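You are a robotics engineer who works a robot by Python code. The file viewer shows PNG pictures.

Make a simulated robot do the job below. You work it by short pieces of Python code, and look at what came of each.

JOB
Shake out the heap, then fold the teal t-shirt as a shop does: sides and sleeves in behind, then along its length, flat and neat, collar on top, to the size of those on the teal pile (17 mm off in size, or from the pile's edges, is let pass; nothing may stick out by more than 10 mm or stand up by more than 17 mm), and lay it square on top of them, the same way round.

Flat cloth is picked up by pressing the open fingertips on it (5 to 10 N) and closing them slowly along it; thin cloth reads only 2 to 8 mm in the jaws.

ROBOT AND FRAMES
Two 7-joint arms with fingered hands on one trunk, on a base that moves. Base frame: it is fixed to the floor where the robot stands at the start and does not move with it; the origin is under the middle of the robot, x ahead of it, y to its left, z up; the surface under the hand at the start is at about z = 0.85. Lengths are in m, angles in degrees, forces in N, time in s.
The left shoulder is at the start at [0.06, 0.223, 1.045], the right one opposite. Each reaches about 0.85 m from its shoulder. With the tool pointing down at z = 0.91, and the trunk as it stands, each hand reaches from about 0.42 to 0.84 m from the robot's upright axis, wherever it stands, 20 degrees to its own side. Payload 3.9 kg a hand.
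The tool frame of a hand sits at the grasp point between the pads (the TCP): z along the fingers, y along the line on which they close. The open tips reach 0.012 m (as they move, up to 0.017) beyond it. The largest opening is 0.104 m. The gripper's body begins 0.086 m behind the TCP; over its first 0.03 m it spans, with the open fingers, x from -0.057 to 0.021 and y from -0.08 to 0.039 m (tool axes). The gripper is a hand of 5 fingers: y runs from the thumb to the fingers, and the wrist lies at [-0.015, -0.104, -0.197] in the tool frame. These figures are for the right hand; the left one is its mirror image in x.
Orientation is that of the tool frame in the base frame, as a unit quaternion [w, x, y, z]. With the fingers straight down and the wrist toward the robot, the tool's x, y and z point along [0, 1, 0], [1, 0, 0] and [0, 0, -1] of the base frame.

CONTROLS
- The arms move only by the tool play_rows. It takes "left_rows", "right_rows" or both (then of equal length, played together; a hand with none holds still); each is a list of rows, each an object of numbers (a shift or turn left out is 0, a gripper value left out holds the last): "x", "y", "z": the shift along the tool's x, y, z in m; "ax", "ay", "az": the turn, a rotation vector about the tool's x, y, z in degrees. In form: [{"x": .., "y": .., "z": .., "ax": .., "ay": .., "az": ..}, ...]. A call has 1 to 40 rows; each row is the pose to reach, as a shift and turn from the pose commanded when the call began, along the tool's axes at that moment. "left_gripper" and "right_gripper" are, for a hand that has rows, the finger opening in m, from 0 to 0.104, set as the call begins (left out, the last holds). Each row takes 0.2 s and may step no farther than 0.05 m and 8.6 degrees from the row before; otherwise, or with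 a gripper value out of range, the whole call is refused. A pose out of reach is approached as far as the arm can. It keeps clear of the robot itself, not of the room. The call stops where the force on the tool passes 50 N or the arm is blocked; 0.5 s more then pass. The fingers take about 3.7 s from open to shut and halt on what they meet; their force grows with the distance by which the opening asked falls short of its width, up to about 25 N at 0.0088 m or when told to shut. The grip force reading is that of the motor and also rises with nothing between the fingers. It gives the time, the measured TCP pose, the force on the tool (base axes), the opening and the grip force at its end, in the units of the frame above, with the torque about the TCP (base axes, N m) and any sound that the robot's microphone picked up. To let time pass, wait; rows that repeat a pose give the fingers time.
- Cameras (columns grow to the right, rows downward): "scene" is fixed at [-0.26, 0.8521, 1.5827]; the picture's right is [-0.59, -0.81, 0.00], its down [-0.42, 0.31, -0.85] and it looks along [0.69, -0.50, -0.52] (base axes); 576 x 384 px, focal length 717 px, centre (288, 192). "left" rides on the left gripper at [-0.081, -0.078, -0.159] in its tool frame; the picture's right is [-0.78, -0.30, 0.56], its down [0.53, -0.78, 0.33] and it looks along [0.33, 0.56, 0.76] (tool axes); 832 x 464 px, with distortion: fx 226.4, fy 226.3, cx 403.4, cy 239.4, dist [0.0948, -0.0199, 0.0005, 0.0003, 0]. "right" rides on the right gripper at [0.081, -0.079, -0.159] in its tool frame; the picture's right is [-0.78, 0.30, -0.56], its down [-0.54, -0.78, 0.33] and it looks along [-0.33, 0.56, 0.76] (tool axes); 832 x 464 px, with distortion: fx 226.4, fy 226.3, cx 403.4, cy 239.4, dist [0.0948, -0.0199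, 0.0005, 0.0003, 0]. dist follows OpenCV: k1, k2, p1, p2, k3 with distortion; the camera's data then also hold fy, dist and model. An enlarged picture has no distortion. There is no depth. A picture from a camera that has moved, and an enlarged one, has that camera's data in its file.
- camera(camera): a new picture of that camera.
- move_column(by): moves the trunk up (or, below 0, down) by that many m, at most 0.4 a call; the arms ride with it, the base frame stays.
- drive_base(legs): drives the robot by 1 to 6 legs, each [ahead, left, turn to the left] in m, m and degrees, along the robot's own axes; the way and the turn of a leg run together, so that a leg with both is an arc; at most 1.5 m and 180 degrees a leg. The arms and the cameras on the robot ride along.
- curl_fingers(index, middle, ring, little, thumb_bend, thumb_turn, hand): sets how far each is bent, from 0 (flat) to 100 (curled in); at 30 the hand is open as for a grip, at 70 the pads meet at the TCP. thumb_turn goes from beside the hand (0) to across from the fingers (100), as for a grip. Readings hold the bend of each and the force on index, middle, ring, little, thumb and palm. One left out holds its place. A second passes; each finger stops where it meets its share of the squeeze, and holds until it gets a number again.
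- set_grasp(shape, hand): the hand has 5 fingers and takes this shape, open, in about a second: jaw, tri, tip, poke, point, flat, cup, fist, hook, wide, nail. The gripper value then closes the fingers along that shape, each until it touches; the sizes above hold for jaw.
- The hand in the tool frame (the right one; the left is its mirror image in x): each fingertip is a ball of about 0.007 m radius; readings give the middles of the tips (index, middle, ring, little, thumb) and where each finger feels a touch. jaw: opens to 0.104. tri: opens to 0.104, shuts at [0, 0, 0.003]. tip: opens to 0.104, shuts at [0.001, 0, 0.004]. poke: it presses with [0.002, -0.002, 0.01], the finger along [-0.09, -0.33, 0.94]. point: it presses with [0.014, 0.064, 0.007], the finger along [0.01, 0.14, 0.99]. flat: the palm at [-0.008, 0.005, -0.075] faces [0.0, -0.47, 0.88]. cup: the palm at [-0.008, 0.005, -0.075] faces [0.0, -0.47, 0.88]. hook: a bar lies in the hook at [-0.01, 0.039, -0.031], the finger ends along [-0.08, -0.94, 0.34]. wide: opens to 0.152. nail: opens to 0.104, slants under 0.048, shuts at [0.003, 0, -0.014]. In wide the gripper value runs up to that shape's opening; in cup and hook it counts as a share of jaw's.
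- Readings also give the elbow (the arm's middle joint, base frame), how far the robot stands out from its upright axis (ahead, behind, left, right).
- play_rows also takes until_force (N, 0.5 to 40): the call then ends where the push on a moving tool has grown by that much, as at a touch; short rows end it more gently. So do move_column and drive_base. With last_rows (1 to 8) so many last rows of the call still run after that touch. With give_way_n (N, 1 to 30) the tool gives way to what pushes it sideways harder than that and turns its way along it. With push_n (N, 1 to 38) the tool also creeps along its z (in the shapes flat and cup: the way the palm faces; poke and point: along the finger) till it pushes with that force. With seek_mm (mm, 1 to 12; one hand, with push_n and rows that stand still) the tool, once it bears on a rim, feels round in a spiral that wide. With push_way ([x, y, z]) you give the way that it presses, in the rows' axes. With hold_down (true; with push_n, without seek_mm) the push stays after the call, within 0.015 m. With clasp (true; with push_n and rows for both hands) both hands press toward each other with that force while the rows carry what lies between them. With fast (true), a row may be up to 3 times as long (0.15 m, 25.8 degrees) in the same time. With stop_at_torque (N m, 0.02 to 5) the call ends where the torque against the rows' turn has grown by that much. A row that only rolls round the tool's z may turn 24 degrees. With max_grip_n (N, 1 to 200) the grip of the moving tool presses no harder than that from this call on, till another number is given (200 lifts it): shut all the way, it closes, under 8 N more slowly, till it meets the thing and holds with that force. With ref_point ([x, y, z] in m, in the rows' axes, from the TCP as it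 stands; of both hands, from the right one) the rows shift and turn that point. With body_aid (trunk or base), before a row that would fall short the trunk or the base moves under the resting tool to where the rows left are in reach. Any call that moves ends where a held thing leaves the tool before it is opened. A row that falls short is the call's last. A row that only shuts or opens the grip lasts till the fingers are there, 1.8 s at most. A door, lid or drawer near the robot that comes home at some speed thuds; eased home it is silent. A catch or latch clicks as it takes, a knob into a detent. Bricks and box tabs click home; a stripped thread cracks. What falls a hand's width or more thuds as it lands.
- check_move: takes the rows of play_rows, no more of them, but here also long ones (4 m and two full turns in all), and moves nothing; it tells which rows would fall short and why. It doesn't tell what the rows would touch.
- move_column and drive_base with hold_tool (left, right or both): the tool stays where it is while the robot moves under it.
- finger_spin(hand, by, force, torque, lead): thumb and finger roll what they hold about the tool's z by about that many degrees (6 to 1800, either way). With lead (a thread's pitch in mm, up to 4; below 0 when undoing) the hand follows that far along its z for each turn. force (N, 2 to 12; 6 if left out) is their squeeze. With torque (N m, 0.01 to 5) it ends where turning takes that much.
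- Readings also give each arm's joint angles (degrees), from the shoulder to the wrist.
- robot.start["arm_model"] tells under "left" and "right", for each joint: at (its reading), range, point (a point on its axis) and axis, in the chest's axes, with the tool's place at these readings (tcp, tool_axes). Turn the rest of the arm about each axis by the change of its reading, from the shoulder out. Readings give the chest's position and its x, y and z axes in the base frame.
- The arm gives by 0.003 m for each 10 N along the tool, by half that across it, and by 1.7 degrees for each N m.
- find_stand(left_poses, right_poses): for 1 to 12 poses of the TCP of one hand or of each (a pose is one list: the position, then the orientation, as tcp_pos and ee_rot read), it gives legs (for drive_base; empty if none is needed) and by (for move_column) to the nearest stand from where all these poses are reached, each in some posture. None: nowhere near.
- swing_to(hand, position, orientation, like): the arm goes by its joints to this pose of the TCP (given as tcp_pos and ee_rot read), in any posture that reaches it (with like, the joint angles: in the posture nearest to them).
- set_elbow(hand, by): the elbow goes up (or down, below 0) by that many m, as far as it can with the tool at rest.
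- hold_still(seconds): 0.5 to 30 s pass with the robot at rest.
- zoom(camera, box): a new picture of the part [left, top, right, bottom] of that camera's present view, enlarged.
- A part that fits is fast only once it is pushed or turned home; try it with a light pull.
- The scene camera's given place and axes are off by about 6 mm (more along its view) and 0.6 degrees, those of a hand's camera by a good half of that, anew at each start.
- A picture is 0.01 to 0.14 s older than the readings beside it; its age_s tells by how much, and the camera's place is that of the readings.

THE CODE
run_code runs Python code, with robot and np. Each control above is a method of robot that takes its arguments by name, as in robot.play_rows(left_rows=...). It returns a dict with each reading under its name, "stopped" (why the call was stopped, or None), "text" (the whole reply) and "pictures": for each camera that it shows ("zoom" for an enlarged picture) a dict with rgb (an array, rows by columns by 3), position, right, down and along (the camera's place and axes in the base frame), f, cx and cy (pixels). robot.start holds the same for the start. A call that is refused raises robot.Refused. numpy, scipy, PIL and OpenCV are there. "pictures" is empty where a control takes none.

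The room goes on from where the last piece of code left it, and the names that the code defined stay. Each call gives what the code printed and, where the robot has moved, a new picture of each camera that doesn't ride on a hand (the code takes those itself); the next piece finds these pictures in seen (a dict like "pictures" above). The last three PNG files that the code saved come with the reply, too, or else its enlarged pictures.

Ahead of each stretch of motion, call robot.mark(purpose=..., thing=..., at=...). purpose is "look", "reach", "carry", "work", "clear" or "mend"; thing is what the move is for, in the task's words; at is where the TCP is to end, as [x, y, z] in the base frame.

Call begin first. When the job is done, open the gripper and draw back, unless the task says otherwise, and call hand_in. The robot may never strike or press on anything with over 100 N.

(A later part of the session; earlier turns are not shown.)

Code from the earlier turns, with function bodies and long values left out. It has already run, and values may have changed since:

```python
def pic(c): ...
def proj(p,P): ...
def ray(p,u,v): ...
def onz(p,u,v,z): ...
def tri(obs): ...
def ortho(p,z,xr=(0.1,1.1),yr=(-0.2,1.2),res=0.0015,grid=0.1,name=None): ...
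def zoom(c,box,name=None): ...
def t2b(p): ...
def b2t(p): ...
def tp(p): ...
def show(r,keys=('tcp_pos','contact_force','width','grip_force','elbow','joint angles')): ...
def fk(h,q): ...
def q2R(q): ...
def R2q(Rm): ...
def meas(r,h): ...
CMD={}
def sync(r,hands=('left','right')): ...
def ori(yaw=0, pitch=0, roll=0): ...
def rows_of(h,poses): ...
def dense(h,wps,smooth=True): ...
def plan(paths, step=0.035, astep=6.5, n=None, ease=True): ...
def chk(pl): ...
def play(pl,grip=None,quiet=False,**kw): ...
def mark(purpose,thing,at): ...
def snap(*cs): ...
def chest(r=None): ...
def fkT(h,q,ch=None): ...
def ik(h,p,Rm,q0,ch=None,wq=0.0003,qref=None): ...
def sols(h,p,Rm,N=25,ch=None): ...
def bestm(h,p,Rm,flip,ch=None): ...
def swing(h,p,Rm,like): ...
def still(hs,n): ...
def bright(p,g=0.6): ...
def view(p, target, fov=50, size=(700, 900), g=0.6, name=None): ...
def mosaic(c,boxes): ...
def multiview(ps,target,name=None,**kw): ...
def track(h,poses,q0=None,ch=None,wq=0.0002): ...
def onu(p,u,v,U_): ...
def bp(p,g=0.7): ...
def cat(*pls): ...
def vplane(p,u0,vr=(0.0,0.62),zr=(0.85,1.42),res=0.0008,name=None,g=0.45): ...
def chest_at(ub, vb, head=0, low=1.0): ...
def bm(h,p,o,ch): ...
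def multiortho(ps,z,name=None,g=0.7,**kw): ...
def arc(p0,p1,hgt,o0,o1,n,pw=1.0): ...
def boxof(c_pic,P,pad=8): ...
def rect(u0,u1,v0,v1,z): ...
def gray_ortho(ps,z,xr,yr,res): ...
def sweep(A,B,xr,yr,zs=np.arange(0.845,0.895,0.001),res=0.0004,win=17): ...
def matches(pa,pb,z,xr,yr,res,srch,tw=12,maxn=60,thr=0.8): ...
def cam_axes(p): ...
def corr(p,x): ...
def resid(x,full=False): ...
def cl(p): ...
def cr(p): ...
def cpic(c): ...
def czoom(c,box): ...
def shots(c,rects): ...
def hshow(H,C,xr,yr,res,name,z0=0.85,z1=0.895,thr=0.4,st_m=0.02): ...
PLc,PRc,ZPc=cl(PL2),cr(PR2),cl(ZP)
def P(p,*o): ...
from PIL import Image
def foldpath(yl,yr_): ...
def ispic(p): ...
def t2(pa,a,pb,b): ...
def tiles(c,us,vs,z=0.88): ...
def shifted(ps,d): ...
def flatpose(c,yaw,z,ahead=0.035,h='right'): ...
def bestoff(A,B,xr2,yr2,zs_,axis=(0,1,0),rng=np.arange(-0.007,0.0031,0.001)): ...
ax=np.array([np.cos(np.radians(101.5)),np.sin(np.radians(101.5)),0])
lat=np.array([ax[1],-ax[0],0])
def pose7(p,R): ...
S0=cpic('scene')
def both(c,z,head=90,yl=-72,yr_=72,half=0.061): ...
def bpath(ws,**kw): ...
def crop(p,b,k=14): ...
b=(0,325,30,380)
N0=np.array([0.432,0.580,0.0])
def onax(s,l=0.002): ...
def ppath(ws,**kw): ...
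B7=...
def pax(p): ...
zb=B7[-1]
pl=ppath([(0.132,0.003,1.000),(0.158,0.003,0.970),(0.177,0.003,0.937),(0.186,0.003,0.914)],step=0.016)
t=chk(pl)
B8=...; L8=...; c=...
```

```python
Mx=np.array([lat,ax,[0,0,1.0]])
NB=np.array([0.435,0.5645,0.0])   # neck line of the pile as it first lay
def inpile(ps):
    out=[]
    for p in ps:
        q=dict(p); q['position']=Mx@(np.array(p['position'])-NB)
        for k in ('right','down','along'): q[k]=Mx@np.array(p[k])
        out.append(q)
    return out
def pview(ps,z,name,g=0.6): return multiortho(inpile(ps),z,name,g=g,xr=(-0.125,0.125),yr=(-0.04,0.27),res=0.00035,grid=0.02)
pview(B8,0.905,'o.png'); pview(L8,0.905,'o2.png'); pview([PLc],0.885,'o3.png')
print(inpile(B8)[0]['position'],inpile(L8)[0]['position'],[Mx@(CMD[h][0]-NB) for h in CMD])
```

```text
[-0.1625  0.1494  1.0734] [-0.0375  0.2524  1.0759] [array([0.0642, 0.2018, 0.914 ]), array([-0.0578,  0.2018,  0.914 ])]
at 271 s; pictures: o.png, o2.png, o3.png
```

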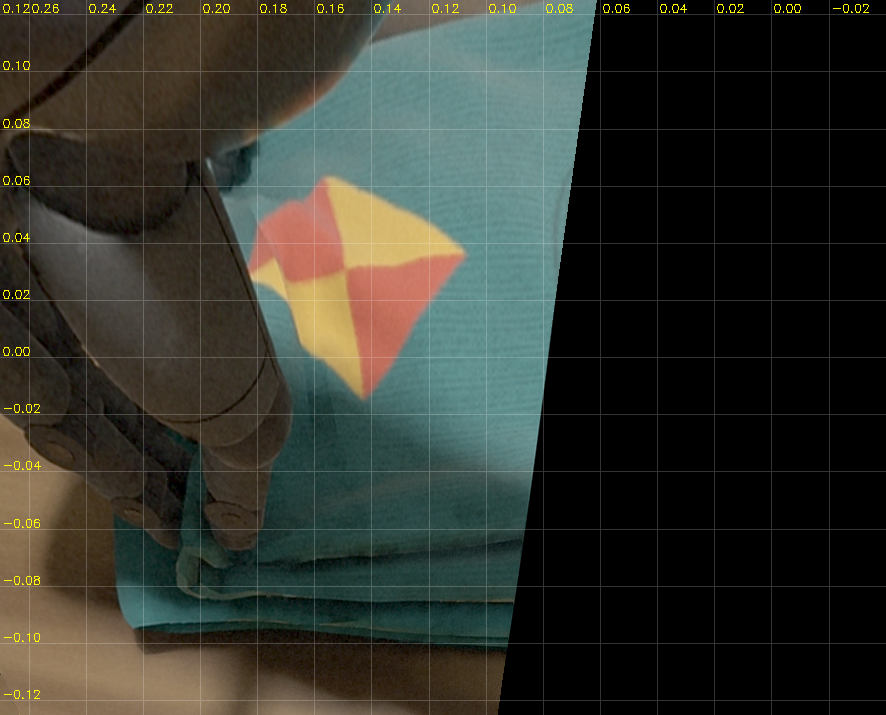

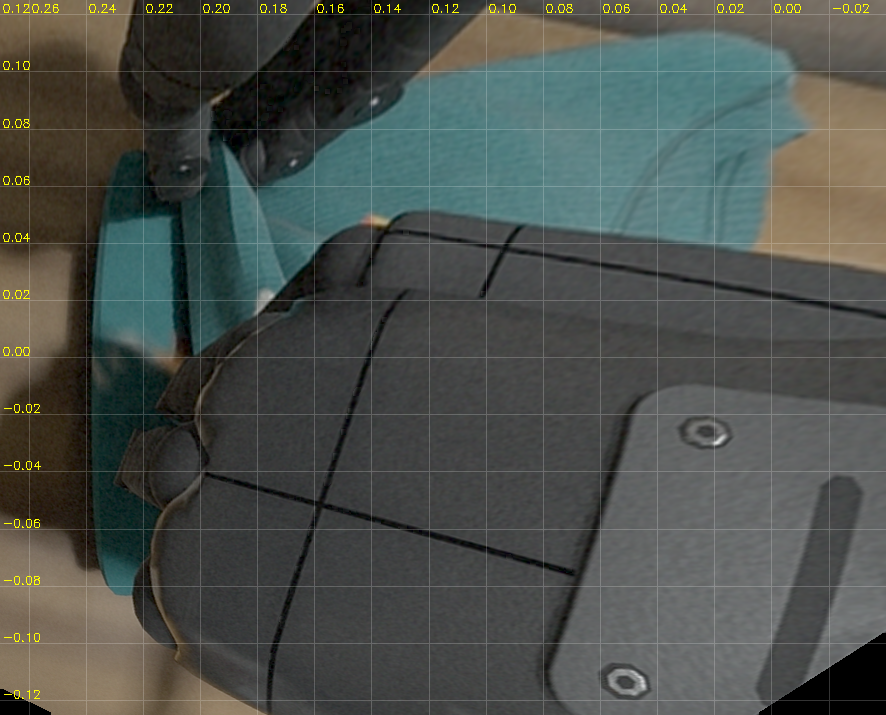

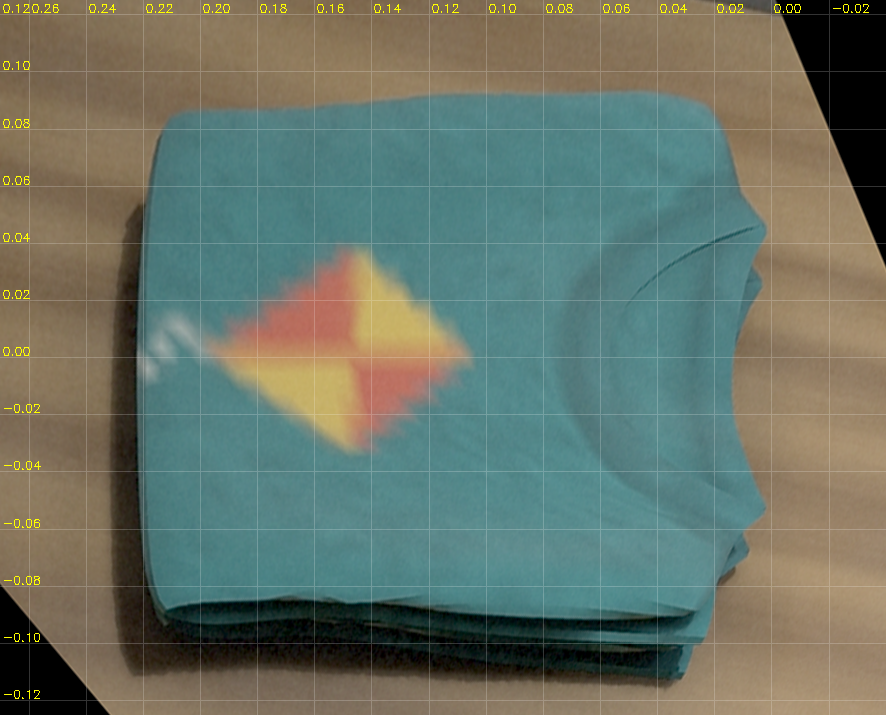

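```python
def ptiles(c,ls,ss,z=0.91):
    rs=[]
    for l0,l1 in ls:
        for s0,s1 in ss:
            rs.append(np.array([NB+l*lat+s*ax+[0,0,z] for l in (l0,l1) for s in (s0,s1)]))
    return inpile(shots(c,rs))
LA=ptiles('left',[(0.02,0.115)],[(-0.015,0.08),(0.07,0.17)]); RA=ptiles('right',[(-0.10,0.0),(0.0,0.11)],[(0.07,0.17)])
print([round(p['f']) for p in LA+RA])
d=bestoff(LA,RA,(0.045,0.09),(0.09,0.15),np.arange(0.905,0.935,0.001))
H,C=sweep(LA,shifted(RA,d),(0.02,0.12),(0.06,0.18),zs=np.arange(0.895,0.94,0.0005),res=0.00025,win=31)
def hshowp(H,C,xr,yr,res,name,thr=0.2,st_m=0.012): hshow(H-0.034,C,xr,yr,res,name,z0=0.86,z1=0.9,thr=thr,st_m=st_m)
hshowp(H,C,(0.02,0.12),(0.06,0.18),0.00025,'h.png')
Sp=inpile([c])[0]
for nm,px in [('mine shoulder',(12,180)),('top pile hem corner',(18,272)),('low pile',(43,285))]:
    print(nm,[onz(Sp,*px,z).round(3) for z in (0.853,0.87,0.90,0.91)])
Image.fromarray(bright(LA[1],0.6)).save('l.png')
```

```text
[226, 1013, 866, 226, 728, 791]
offset -0.0038 [0.34 0.35 0.37 0.46 0.41 0.37 0.37 0.37 0.37 0.36 0.36]
mine shoulder [array([-0.033, -0.032,  0.853]), array([-0.049, -0.019,  0.87 ]), array([-0.078,  0.005,  0.9  ]), array([-0.087,  0.013,  0.91 ])]
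top pile hem corner [array([-0.071,  0.008,  0.853]), array([-0.086,  0.021,  0.87 ]), array([-0.113,  0.043,  0.9  ]), array([-0.122,  0.051,  0.91 ])]
low pile [array([-0.084,  0.01 ,  0.853]), array([-0.099,  0.023,  0.87 ]), array([-0.125,  0.045,  0.9  ]), array([-0.134,  0.053,  0.91 ])]
at 271 s; pictures: h.png, l.png
```

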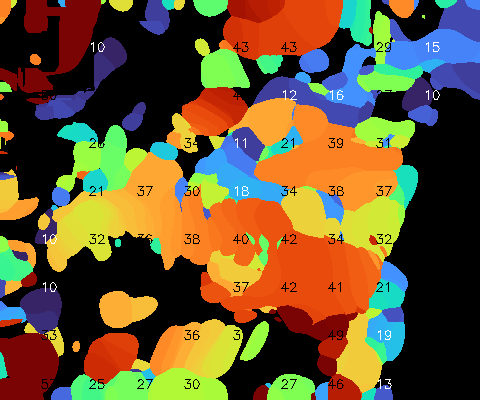

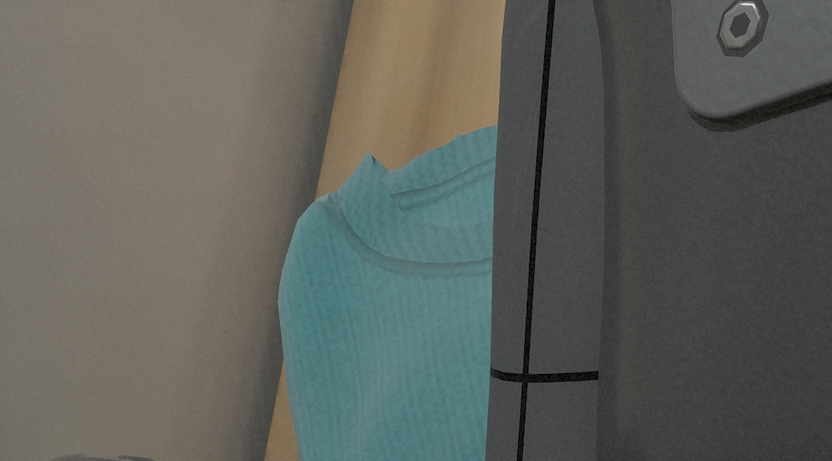

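```python
pl=bpath([(onax(0.195,0.000),0.917,100.2,-61.5,82.5)],step=0.004)
r=play(pl)
mark('clear','teal t-shirt',(*onax(0.21),0.918))
pL=CMD['left'][0]+0.018*ax+[0,0,0.002]; pR=CMD['right'][0]+0.012*ax+[0,0,0.002]
pl=plan({'left':[(pL,CMD['left'][1])],'right':[(pR,CMD['right'][1])]},n=7,ease=False)
t=chk(pl); print(t[:100])
if t.startswith('every row'):
    r=play(pl,grip={'left':0.04,'right':0.04}); print(r['left_fingertips'],r['right_fingertips'])
    B9=shots('right',[rect(0.29,0.54,0.62,0.83,0.895)]); L9=shots('left',[rect(0.28,0.53,0.68,0.85,0.895)])
    Image.fromarray(bright(B9[-1],0.55)).save('r.png'); Image.fromarray(bright(L9[-1],0.55)).save('l.png')
    pview(B9,0.905,'o.png',g=0.5)
```

```text
t 272.8 stopped None base [0.144, 0.4357, 32.0] [-0.151  0.431]
  left tcpT [0.4527 0.783  0.9173] F [-1.2 -1.5  0.4] w 0.0 g 9.9 elbT [0.11 0.87 1.08] [101.8, 30.5, -81.4, 43.6, 116.5, -79.8, -61.1]
  right tcpT [0.3332 0.7613 0.9172] F [2.1 0.1 0.1] w 0.0 g 9.5 elbT [0.24 0.36 1.09] [104.5, -10.3, -86.7, 54.3, 97.4, -58.0, -7.3]
every row is in reach
left fingertips at the last pose, as now bent (base frame): [[0.578, 0.982, 0.
t 275.6 stopped None base [0.144, 0.4357, 32.0] [-0.151  0.431]
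  left tcpT [0.4494 0.7999 0.9193] F [ 0.3 -0.3  0.1] w 0.0399 g 0.1 elbT [0.11 0.87 1.08] [101.8, 31.0, -80.8, 41.5, 116.3, -81.5, -63.2]
  right tcpT [0.3305 0.7725 0.9196] F [ 0.6 -0.4 -0.6] w 0.0414 g 0.0 elbT [0.24 0.38 1.1 ] [105.6, -12.7, -88.1, 51.2, 99.7, -57.4, -8.3]
[[-0.0058, 0.0272, 0.004], [0.0113, 0.0273, 0.0047], [0.0265, 0.0274, 0.0001], [0.0434, 0.0295, -0.0111], [-0.0009, -0.0285, 0.0027]] [[0.0057, 0.0277, 0.0035], [-0.0115, 0.0269, 0.0034], [-0.0273, 0.028, 0.0012], [-0.0425, 0.0303, -0.012], [0.0001, -0.0292, 0.0031]]
at 276 s; pictures: scene, r.png, l.png, o.png
```

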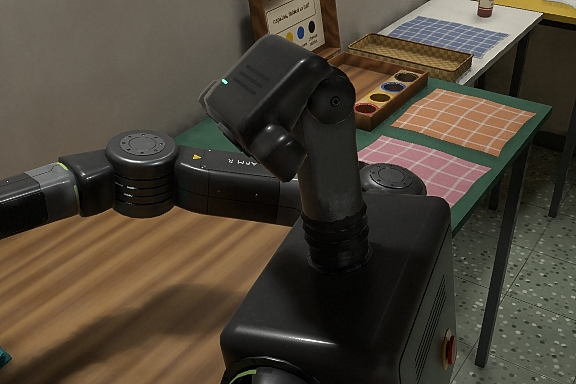

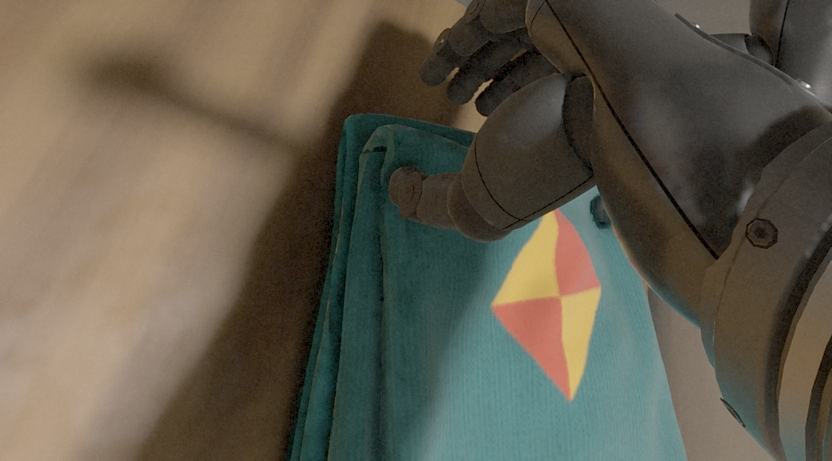

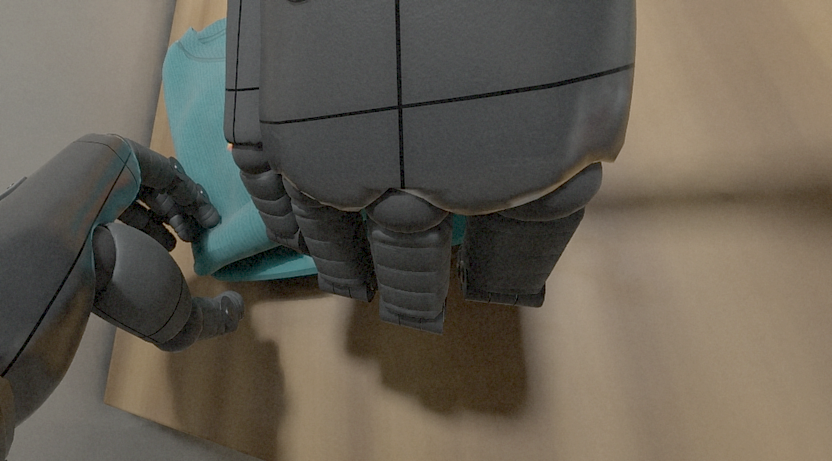

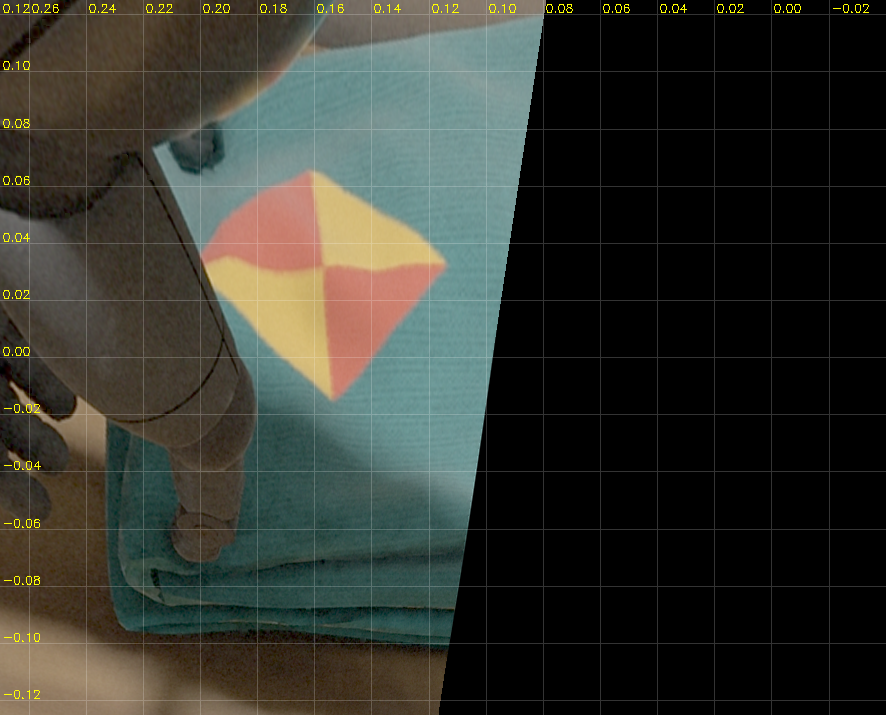

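```python
pL,RL=CMD['left']; pR,RR=CMD['right']
pl=plan({'left':[(pL+[0,0,0.03],RL),P((0.435,0.815,0.98),-56,0),P((0.405,0.815,1.0),-40,0)],
         'right':[(pR+[0,0,0.03],RR),P((0.285,0.68,0.985),80,0),P((0.235,0.56,1.0),72,0)]},step=0.03)
t=chk(pl); print(t[:200])
if t.startswith('every row'):
    mark('clear','teal t-shirt',(0.405,0.815,1.0))
    r=play(pl,grip={'left':0.07})
    LB=ptiles('left',[(-0.1,0.0),(0.0,0.1)],[(0.0,0.09),(0.08,0.17),(0.16,0.25)]); RB=ptiles('right',[(-0.1,0.0),(0.0,0.1)],[(0.0,0.09),(0.08,0.17),(0.16,0.25)])
    kw=dict(g=0.6,xr=(-0.125,0.125),yr=(-0.04,0.27),res=0.00035,grid=0.02)
    multiortho(LB,0.91,'o.png',**kw); multiortho(RB,0.91,'o2.png',**kw)
    ps=shots('right',[rect(0.29,0.54,0.55,0.82,0.89)]); Image.fromarray(bright(ps[-1],0.6)).save('r.png')
    print(LB[0]['position'],RB[0]['position'])
```

```text
every row is in reach
left fingertips at the last pose, as now bent (base frame): [[0.552, 0.977, 0.996], [0.558, 0.993, 0.996], [0.563, 1.008, 1.0], [0.57, 1.023, 1.012], [0.501, 1.001, 0.997]]
right
t 278.4 stopped None base [0.144, 0.4357, 32.0] [-0.151  0.431]
  left tcpT [0.4043 0.8146 0.9994] F [-0.  -0.4  0.2] w 0.0696 g 0.0 elbT [0.04 0.93 1.12] [112.2, 46.0, -86.4, 67.3, 111.9, -73.3, -29.9]
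  right tcpT [0.2349 0.5593 0.9998] F [ 0.7  0.7 -0.3] w 0.0414 g 0.0 elbT [0.25 0.15 1.17] [121.2, 26.8, -87.7, 113.7, 94.4, -60.5, 32.3]
[-0.0929  0.2629  1.1605] [-0.3099  0.0024  1.1582]
at 278 s; pictures: scene, o.png, o2.png, r.png
```

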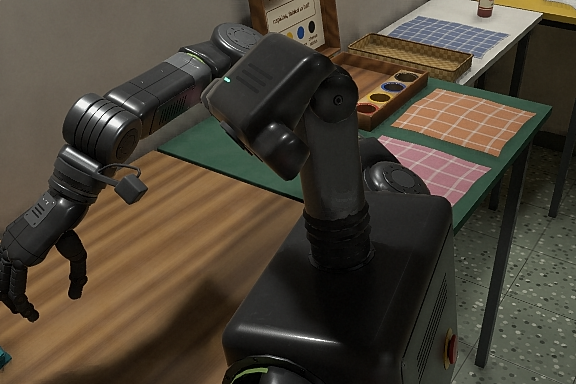

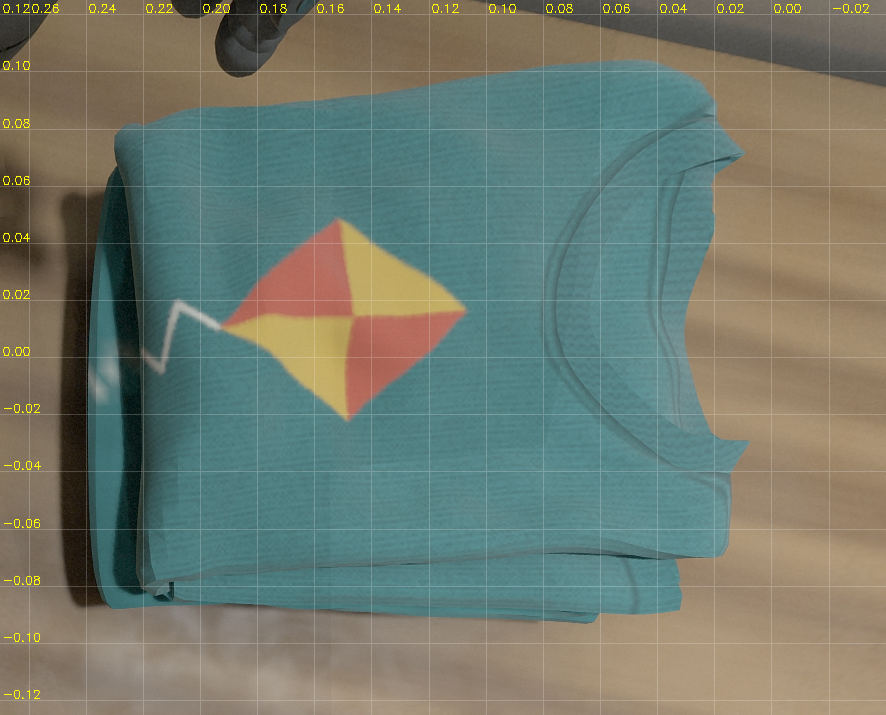

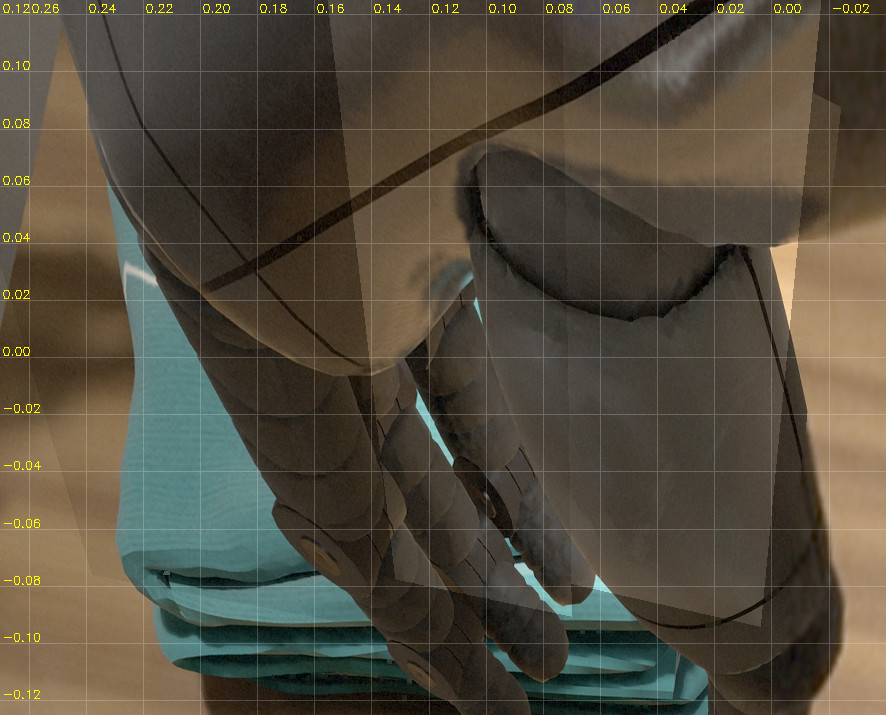

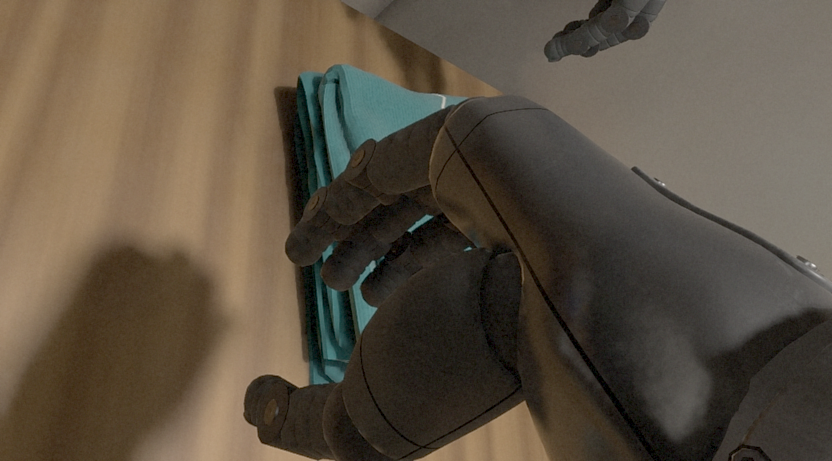

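```python
def pp(l,s,z): return NB+l*lat+s*ax+np.array([0,0,z])
pl=plan({'left':[P(pp(0.004,0.260,0.95),-5,0),P(pp(0.0,0.258,0.91),15,0),P(pp(0.0,0.254,0.881),15,0)]},step=0.025)
pl2={'left':[P(pp(0.0,0.229,0.881),15,0)]}
t=chk(cat(pl,pl2)); print(t[:200])
if t.startswith('every row'):
    mark('mend','teal pile, upper shirt',pp(0,0.229,0.881))
    r=play(pl); ft=np.array(r['left_fingertips']); print(ft)
    p_,R_=meas(r,'left'); print([(Mx@(p_+R_@f-NB)).round(4) for f in ft])
    LC=ptiles('left',[(-0.1,0.0),(0.0,0.1)],[(0.16,0.27)],z=0.89); kw=dict(g=0.55,xr=(-0.125,0.125),yr=(0.10,0.29),res=0.0003,grid=0.01)
    multiortho(LC,0.878,'o.png',**kw); print(LC[0]['position'])
    ps=shots('right',[[pp(l,s,z) for l in (-0.1,0.0) for s in (0.17,0.28) for z in (0.85,0.93)]]); Image.fromarray(bright(ps[-1],0.55)).save('r.png')
    Image.fromarray(bright(cpic('left'),0.6)).save('l.png')
```

```text
every row is in reach
left fingertips at the last pose, as now bent (base frame): [[0.561, 0.981, 0.877], [0.551, 0.995, 0.877], [0.542, 1.008, 0.881], [0.534, 1.021, 0.894], [0.488, 0.937, 0.878]]
t 281.8 stopped None base [0.1439, 0.4357, 32.0] [-0.152  0.431]
  left tcpT [0.3841 0.8142 0.8802] F [ 0.  -0.2  0.1] w 0.0696 g 0.2 elbT [0.01 0.95 1.1 ] [112.0, 52.9, -103.8, 98.4, 67.0, -61.9, 56.3]
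  right tcpT [0.2341 0.5597 0.9999] F [ 0.5  0.  -1.1] w 0.0414 g 0.1 elbT [0.25 0.15 1.17] [121.5, 26.7, -87.5, 113.6, 94.6, -60.8, 32.3]
[[-0.006   0.0415  0.0041]
 [ 0.0111  0.0425  0.005 ]
 [ 0.0267  0.0424  0.0002]
 [ 0.042   0.0446 -0.0129]
 [-0.0005 -0.0426  0.0026]]
[array([0.0417, 0.2512, 0.8761]), array([0.0417, 0.2683, 0.8752]), array([0.0407, 0.2839, 0.8799]), array([0.042 , 0.2994, 0.8929]), array([-0.0426,  0.2519,  0.8776])]
[-0.075   0.169   1.0412]
at 282 s; pictures: scene, o.png, r.png, l.png
```

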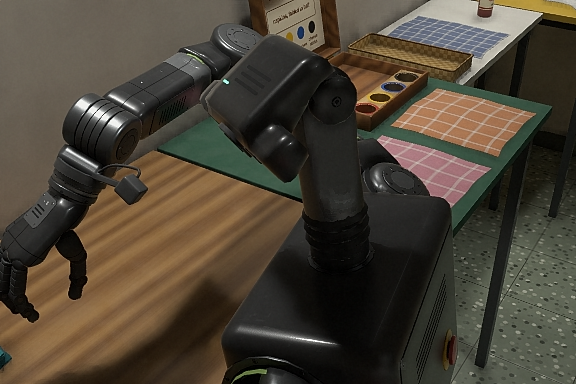

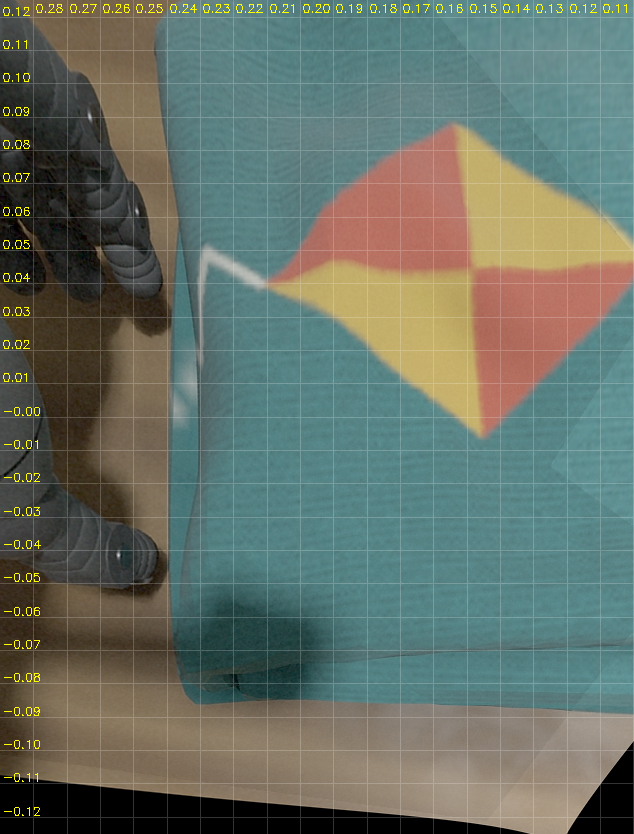

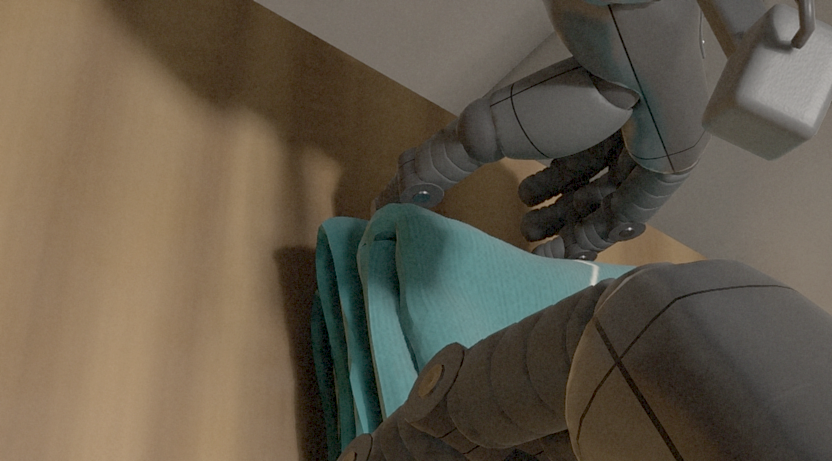

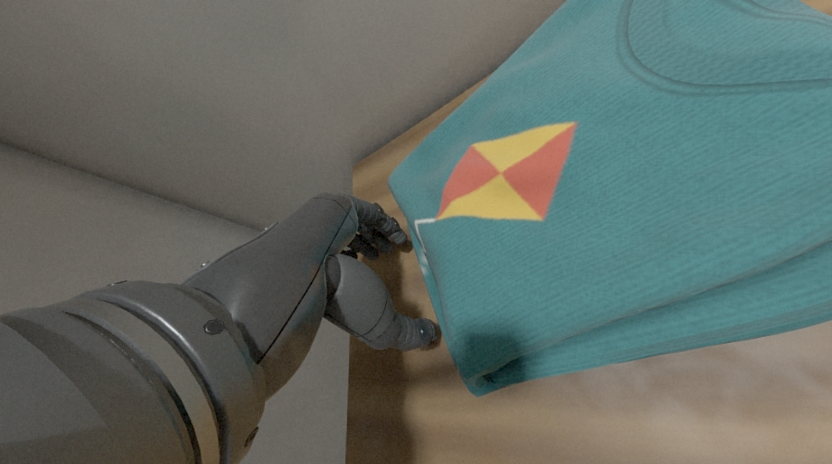

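```python
r=play(plan({'left':[P(pp(0.0,0.2345,0.881),15,0)]},step=0.003))
LC2=ptiles('left',[(-0.1,0.0),(0.0,0.1)],[(0.16,0.27)],z=0.89); kw=dict(g=0.55,xr=(-0.125,0.125),yr=(0.10,0.29),res=0.0003,grid=0.01)
multiortho(LC2,0.878,'o.png',**kw)
ps=shots('right',[[pp(l,s,z) for l in (-0.1,0.0) for s in (0.17,0.28) for z in (0.85,0.93)]]); Image.fromarray(bright(ps[-1],0.55)).save('r.png')
S1=cpic('scene'); Image.fromarray(np.hstack([crop(S0,b),crop(S1,b)])).save('s.png')
```

```text
t 284.5 stopped None base [0.144, 0.4357, 32.0] [-0.151  0.431]
  left tcpT [0.3876 0.7947 0.8811] F [ 0.   0.3 -0.4] w 0.0696 g 0.1 elbT [0.02 0.94 1.1 ] [111.7, 50.6, -103.2, 99.0, 66.2, -63.3, 59.1]
  right tcpT [0.2342 0.5598 0.9999] F [ 0.6 -0.  -0.9] w 0.0414 g 0.1 elbT [0.25 0.15 1.17] [121.5, 26.7, -87.5, 113.6, 94.6, -60.8, 32.3]
at 285 s; pictures: scene, o.png, r.png, s.png
```

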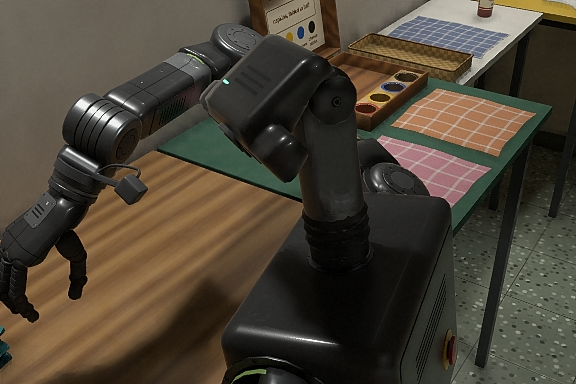

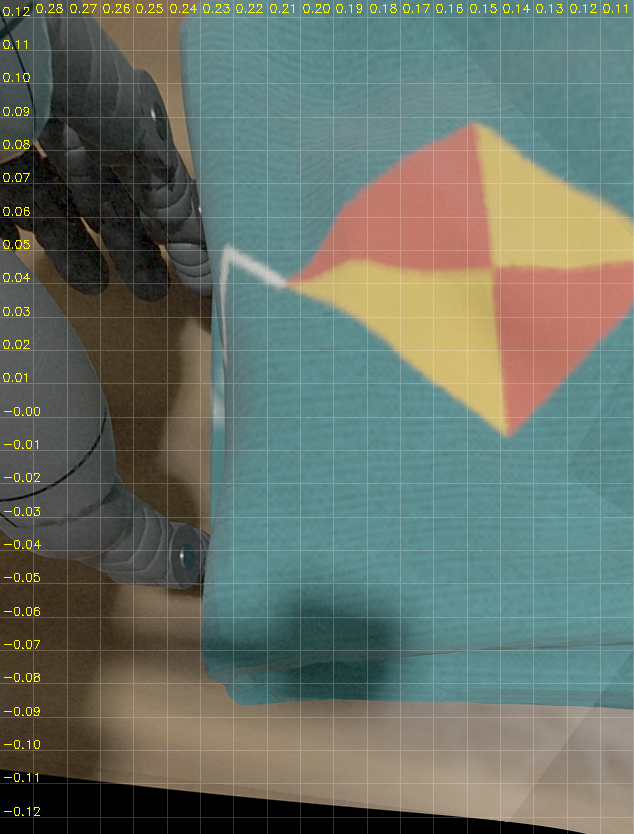

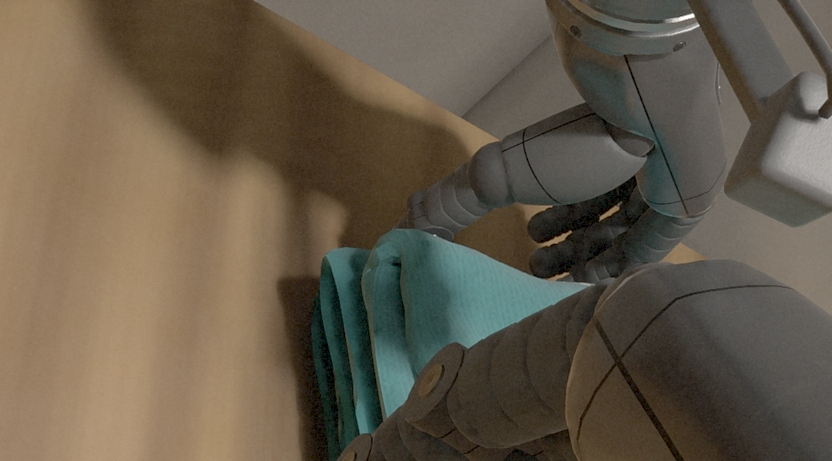

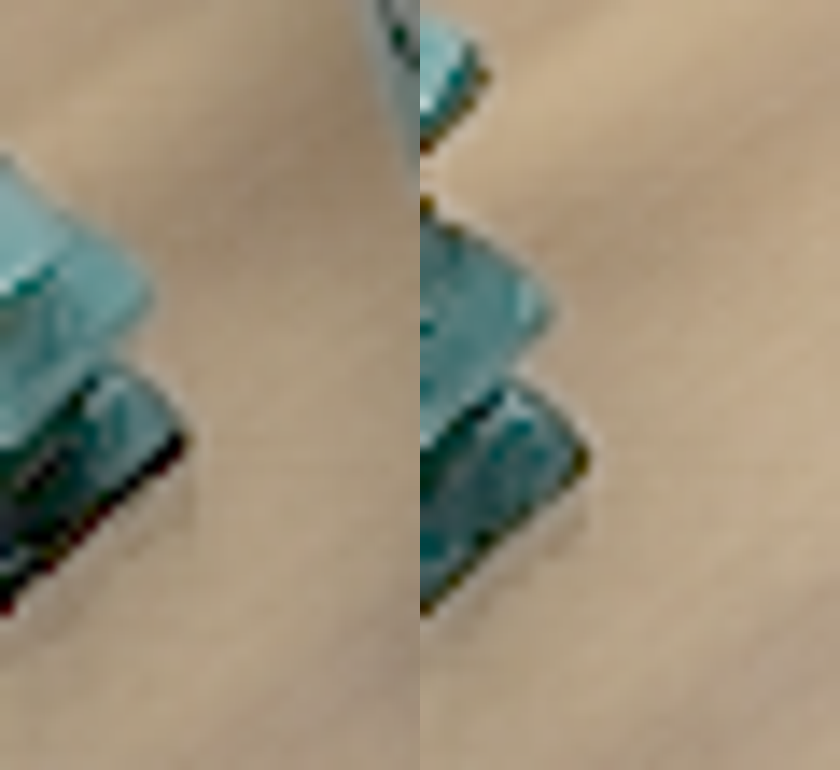

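```python
pl=plan({'left':[P(pp(0.0,0.250,0.895),15,0),P(pp(0.003,0.255,0.96),0,0),P((0.40,0.805,1.0),-32,0)],
         'right':[P((0.26,0.56,0.995),76,0),P((0.335,0.562,0.97),88,0),P(pp(-0.048,0.012,0.935),97,0)]},step=0.03)
t=chk(cat(pl,{'left':[pl['left'][-1]]*2,'right':[P(pp(-0.048,0.012,0.906),97,0),P(pp(-0.064,0.012,0.906),97,0)]})); print(t[:200])
if t.startswith('every row'):
    mark('reach','teal t-shirt, near shoulder',pp(-0.048,0.012,0.907))
    r=play(pl,grip={'right':0.06})
    LD=ptiles('left',[(-0.1,0.0),(0.0,0.1)],[(-0.01,0.09),(0.08,0.17),(0.16,0.24)]); RD=ptiles('right',[(-0.1,0.0),(0.0,0.1)],[(-0.01,0.09),(0.08,0.17),(0.16,0.24)])
    KW=dict(g=0.6,xr=(-0.125,0.125),yr=(-0.04,0.27),res=0.00035,grid=0.02)
    multiortho(LD,0.91,'o.png',**KW); multiortho(RD,0.90,'o2.png',**KW)
    ps=shots('right',[[pp(l,s,z) for l in (-0.11,0.1) for s in (-0.02,0.22) for z in (0.86,0.92)]]); Image.fromarray(bright(ps[-1],0.55)).save('r.png')
    print(LD[0]['position'],RD[0]['position'])
```

```text
every row is in reach
left fingertips at the last pose, as now bent (base frame): [[0.567, 0.966, 0.996], [0.571, 0.983, 0.996], [0.574, 0.999, 1.0], [0.579, 1.013, 1.013], [0.485, 0.99, 0.997]]
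right
t 287.2 stopped None base [0.1439, 0.4357, 32.0] [-0.152  0.431]
  left tcpT [0.4003 0.8048 1.0002] F [ 0.1 -0.3  0.1] w 0.0696 g 0.0 elbT [0.03 0.93 1.12] [114.0, 48.2, -88.2, 74.7, 106.8, -69.5, -16.7]
  right tcpT [0.3848 0.566  0.9356] F [ 0.5  0.1 -0.3] w 0.0576 g 0.0 elbT [0.27 0.2  1.08] [103.0, 19.8, -82.1, 74.5, 110.4, -67.9, -32.6]
[-0.0993  0.2375  1.1614] [-0.1372 -0.066   1.0939]
at 287 s; pictures: scene, o.png, o2.png, r.png
```

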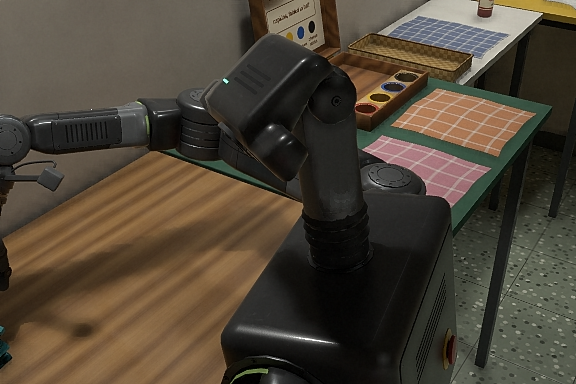

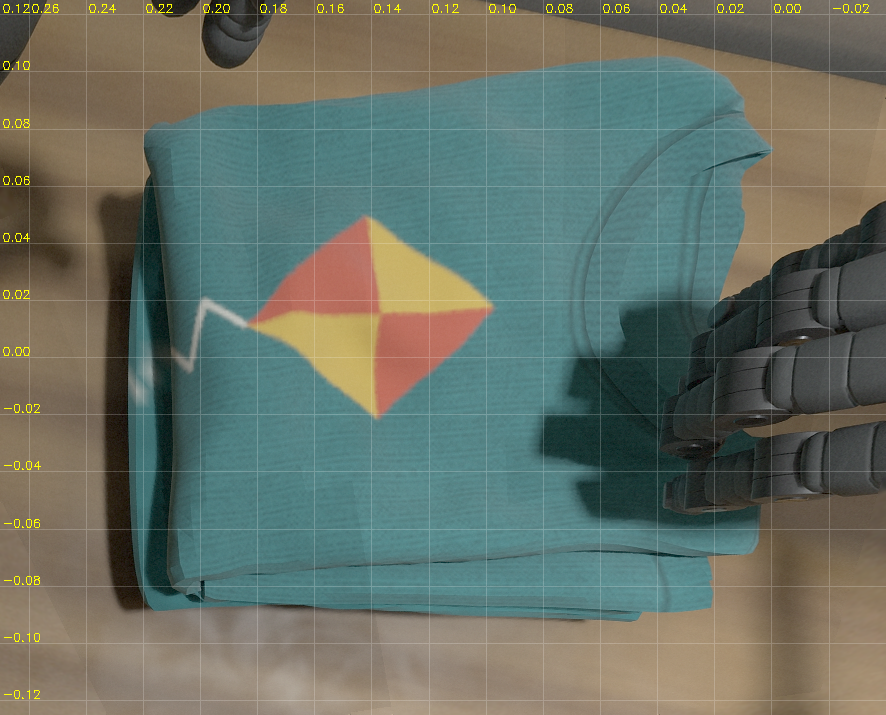

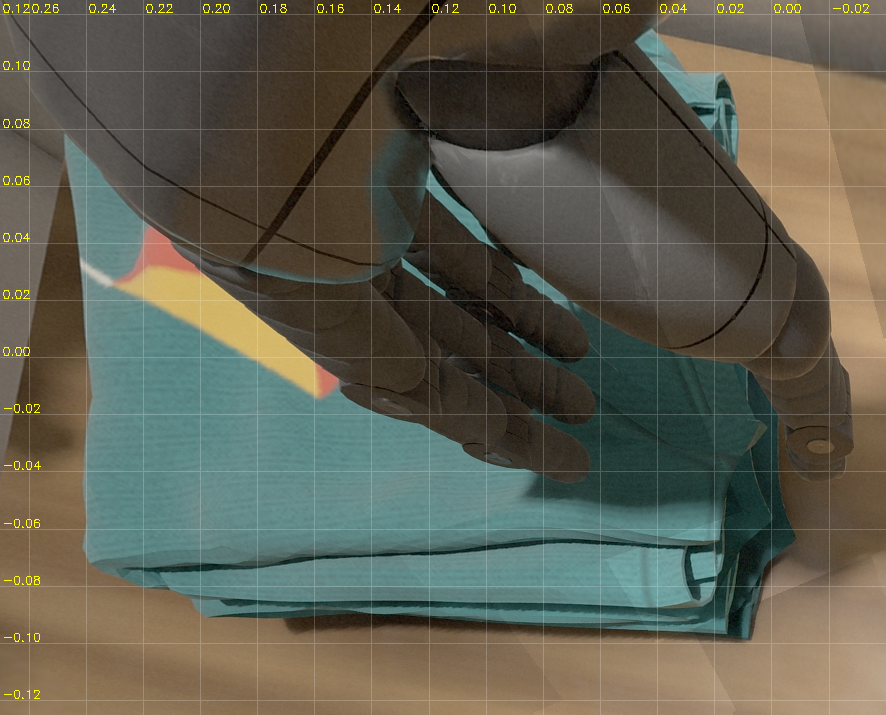

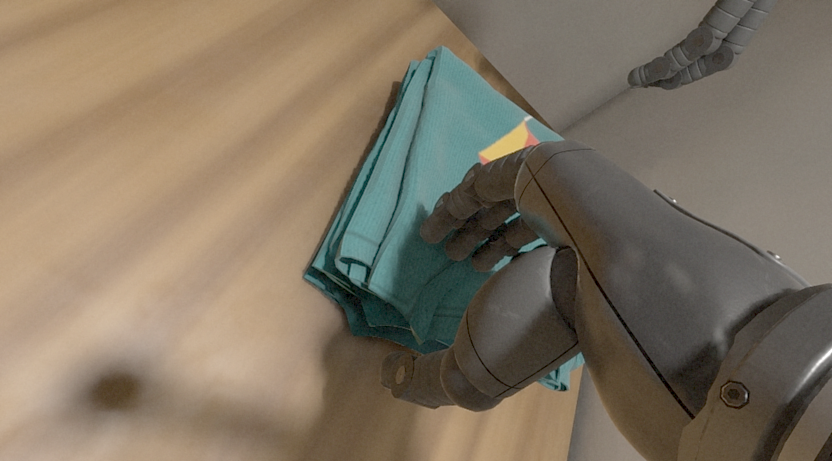

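```python
mark('work','teal t-shirt, square the top layer',pp(-0.064,0.012,0.914))
pl=cat(plan({'right':[P(pp(-0.047,0.012,0.914),97,0)]},step=0.008),{'right':[P(pp(l,0.012,0.914),97,0) for l in (-0.049,-0.053,-0.057,-0.061,-0.063)]})
r=play(pl)
LD=ptiles('left',[(-0.1,0.0),(0.0,0.1)],[(-0.01,0.09),(0.08,0.17),(0.16,0.24)]); multiortho(LD,0.91,'o.png',**KW)
ps=shots('right',[[pp(l,s,z) for l in (-0.11,0.1) for s in (-0.02,0.22) for z in (0.86,0.92)]]); Image.fromarray(bright(ps[-1],0.55)).save('r.png')
```

```text
Traceback (most recent call last):
  File "code151", line 2, in <module>
    pl=cat(plan({'right':[P(pp(-0.047,0.012,0.914),97,0)]},step=0.008),{'right':[P(pp(l,0.012,0.914),97,0) for l in (-0.049,-0.053,-0.057,-0.061,-0.063)]})
                          ~^^^^^^^^^^^^^^^^^^^^^^^^^^^^^
  File "code94", line 8, in P
    def P(p,*o): return (np.array(p,float),ori(*o))
                                           ~~~^^^^
  File "code11", line 13, in ori
    return Rot.from_euler('z',yaw,degrees=True).as_matrix()@Rot.from_euler('y',-pitch,degrees=True).as_matrix()@Rot.from_euler('x',roll,degrees=True).as_matrix()@RD
           ~~~~~~~~~~~~~~~~~~~~~~~~~~~~~~~~~~~~~~~~~~~~~~~~~~~~~~~~~~~~~~~~~~~~~~~~~~~~~~~~~~~~~~~~~~~~~~~~~~~~~~~~~~~~~~~~~~~~~~~~~~~~~~~~~~~~~~~~~~~~~~~~~~~~~~^~~
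ValueError: matmul: Input operand 1 has a mismatch in its core dimension 0, with gufunc signature (n?,k),(k,m?)->(n?,m?) (size 7 is different from 3)
at 287 s; pictures: none, as the robot has not moved
```

```python
RDp=RD; RD=np.array([[0,1,0],[1,0,0],[0,0,-1.0]])
assert np.abs(ori(97,0)-CMD['right'][1]).max()<0.02
mark('work','teal t-shirt, square the top layer',pp(-0.064,0.012,0.914))
pl=cat(plan({'right':[P(pp(-0.047,0.012,0.914),97,0)]},step=0.008),{'right':[P(pp(l,0.012,0.914),97,0) for l in (-0.049,-0.053,-0.057,-0.061,-0.063)]})
r=play(pl)
LD=ptiles('left',[(-0.1,0.0),(0.0,0.1)],[(-0.01,0.09),(0.08,0.17),(0.16,0.24)]); multiortho(LD,0.91,'o.png',**KW)
ps=shots('right',[[pp(l,s,z) for l in (-0.11,0.1) for s in (-0.02,0.22) for z in (0.86,0.92)]]); Image.fromarray(bright(ps[-1],0.55)).save('r.png')
```

```text
t 289.7 stopped None base [0.144, 0.4357, 32.0] [-0.151  0.431]
  left tcpT [0.3997 0.8051 1.0002] F [-0.1 -0.2  0.3] w 0.0696 g 0.1 elbT [0.03 0.93 1.12] [114.2, 48.3, -88.2, 74.9, 106.7, -69.7, -16.5]
  right tcpT [0.3706 0.5635 0.9145] F [1.4 0.  0.7] w 0.0588 g 0.1 elbT [0.27 0.19 1.08] [102.0, 21.9, -84.3, 79.8, 109.3, -64.3, -30.2]
at 290 s; pictures: scene, o.png, r.png
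```

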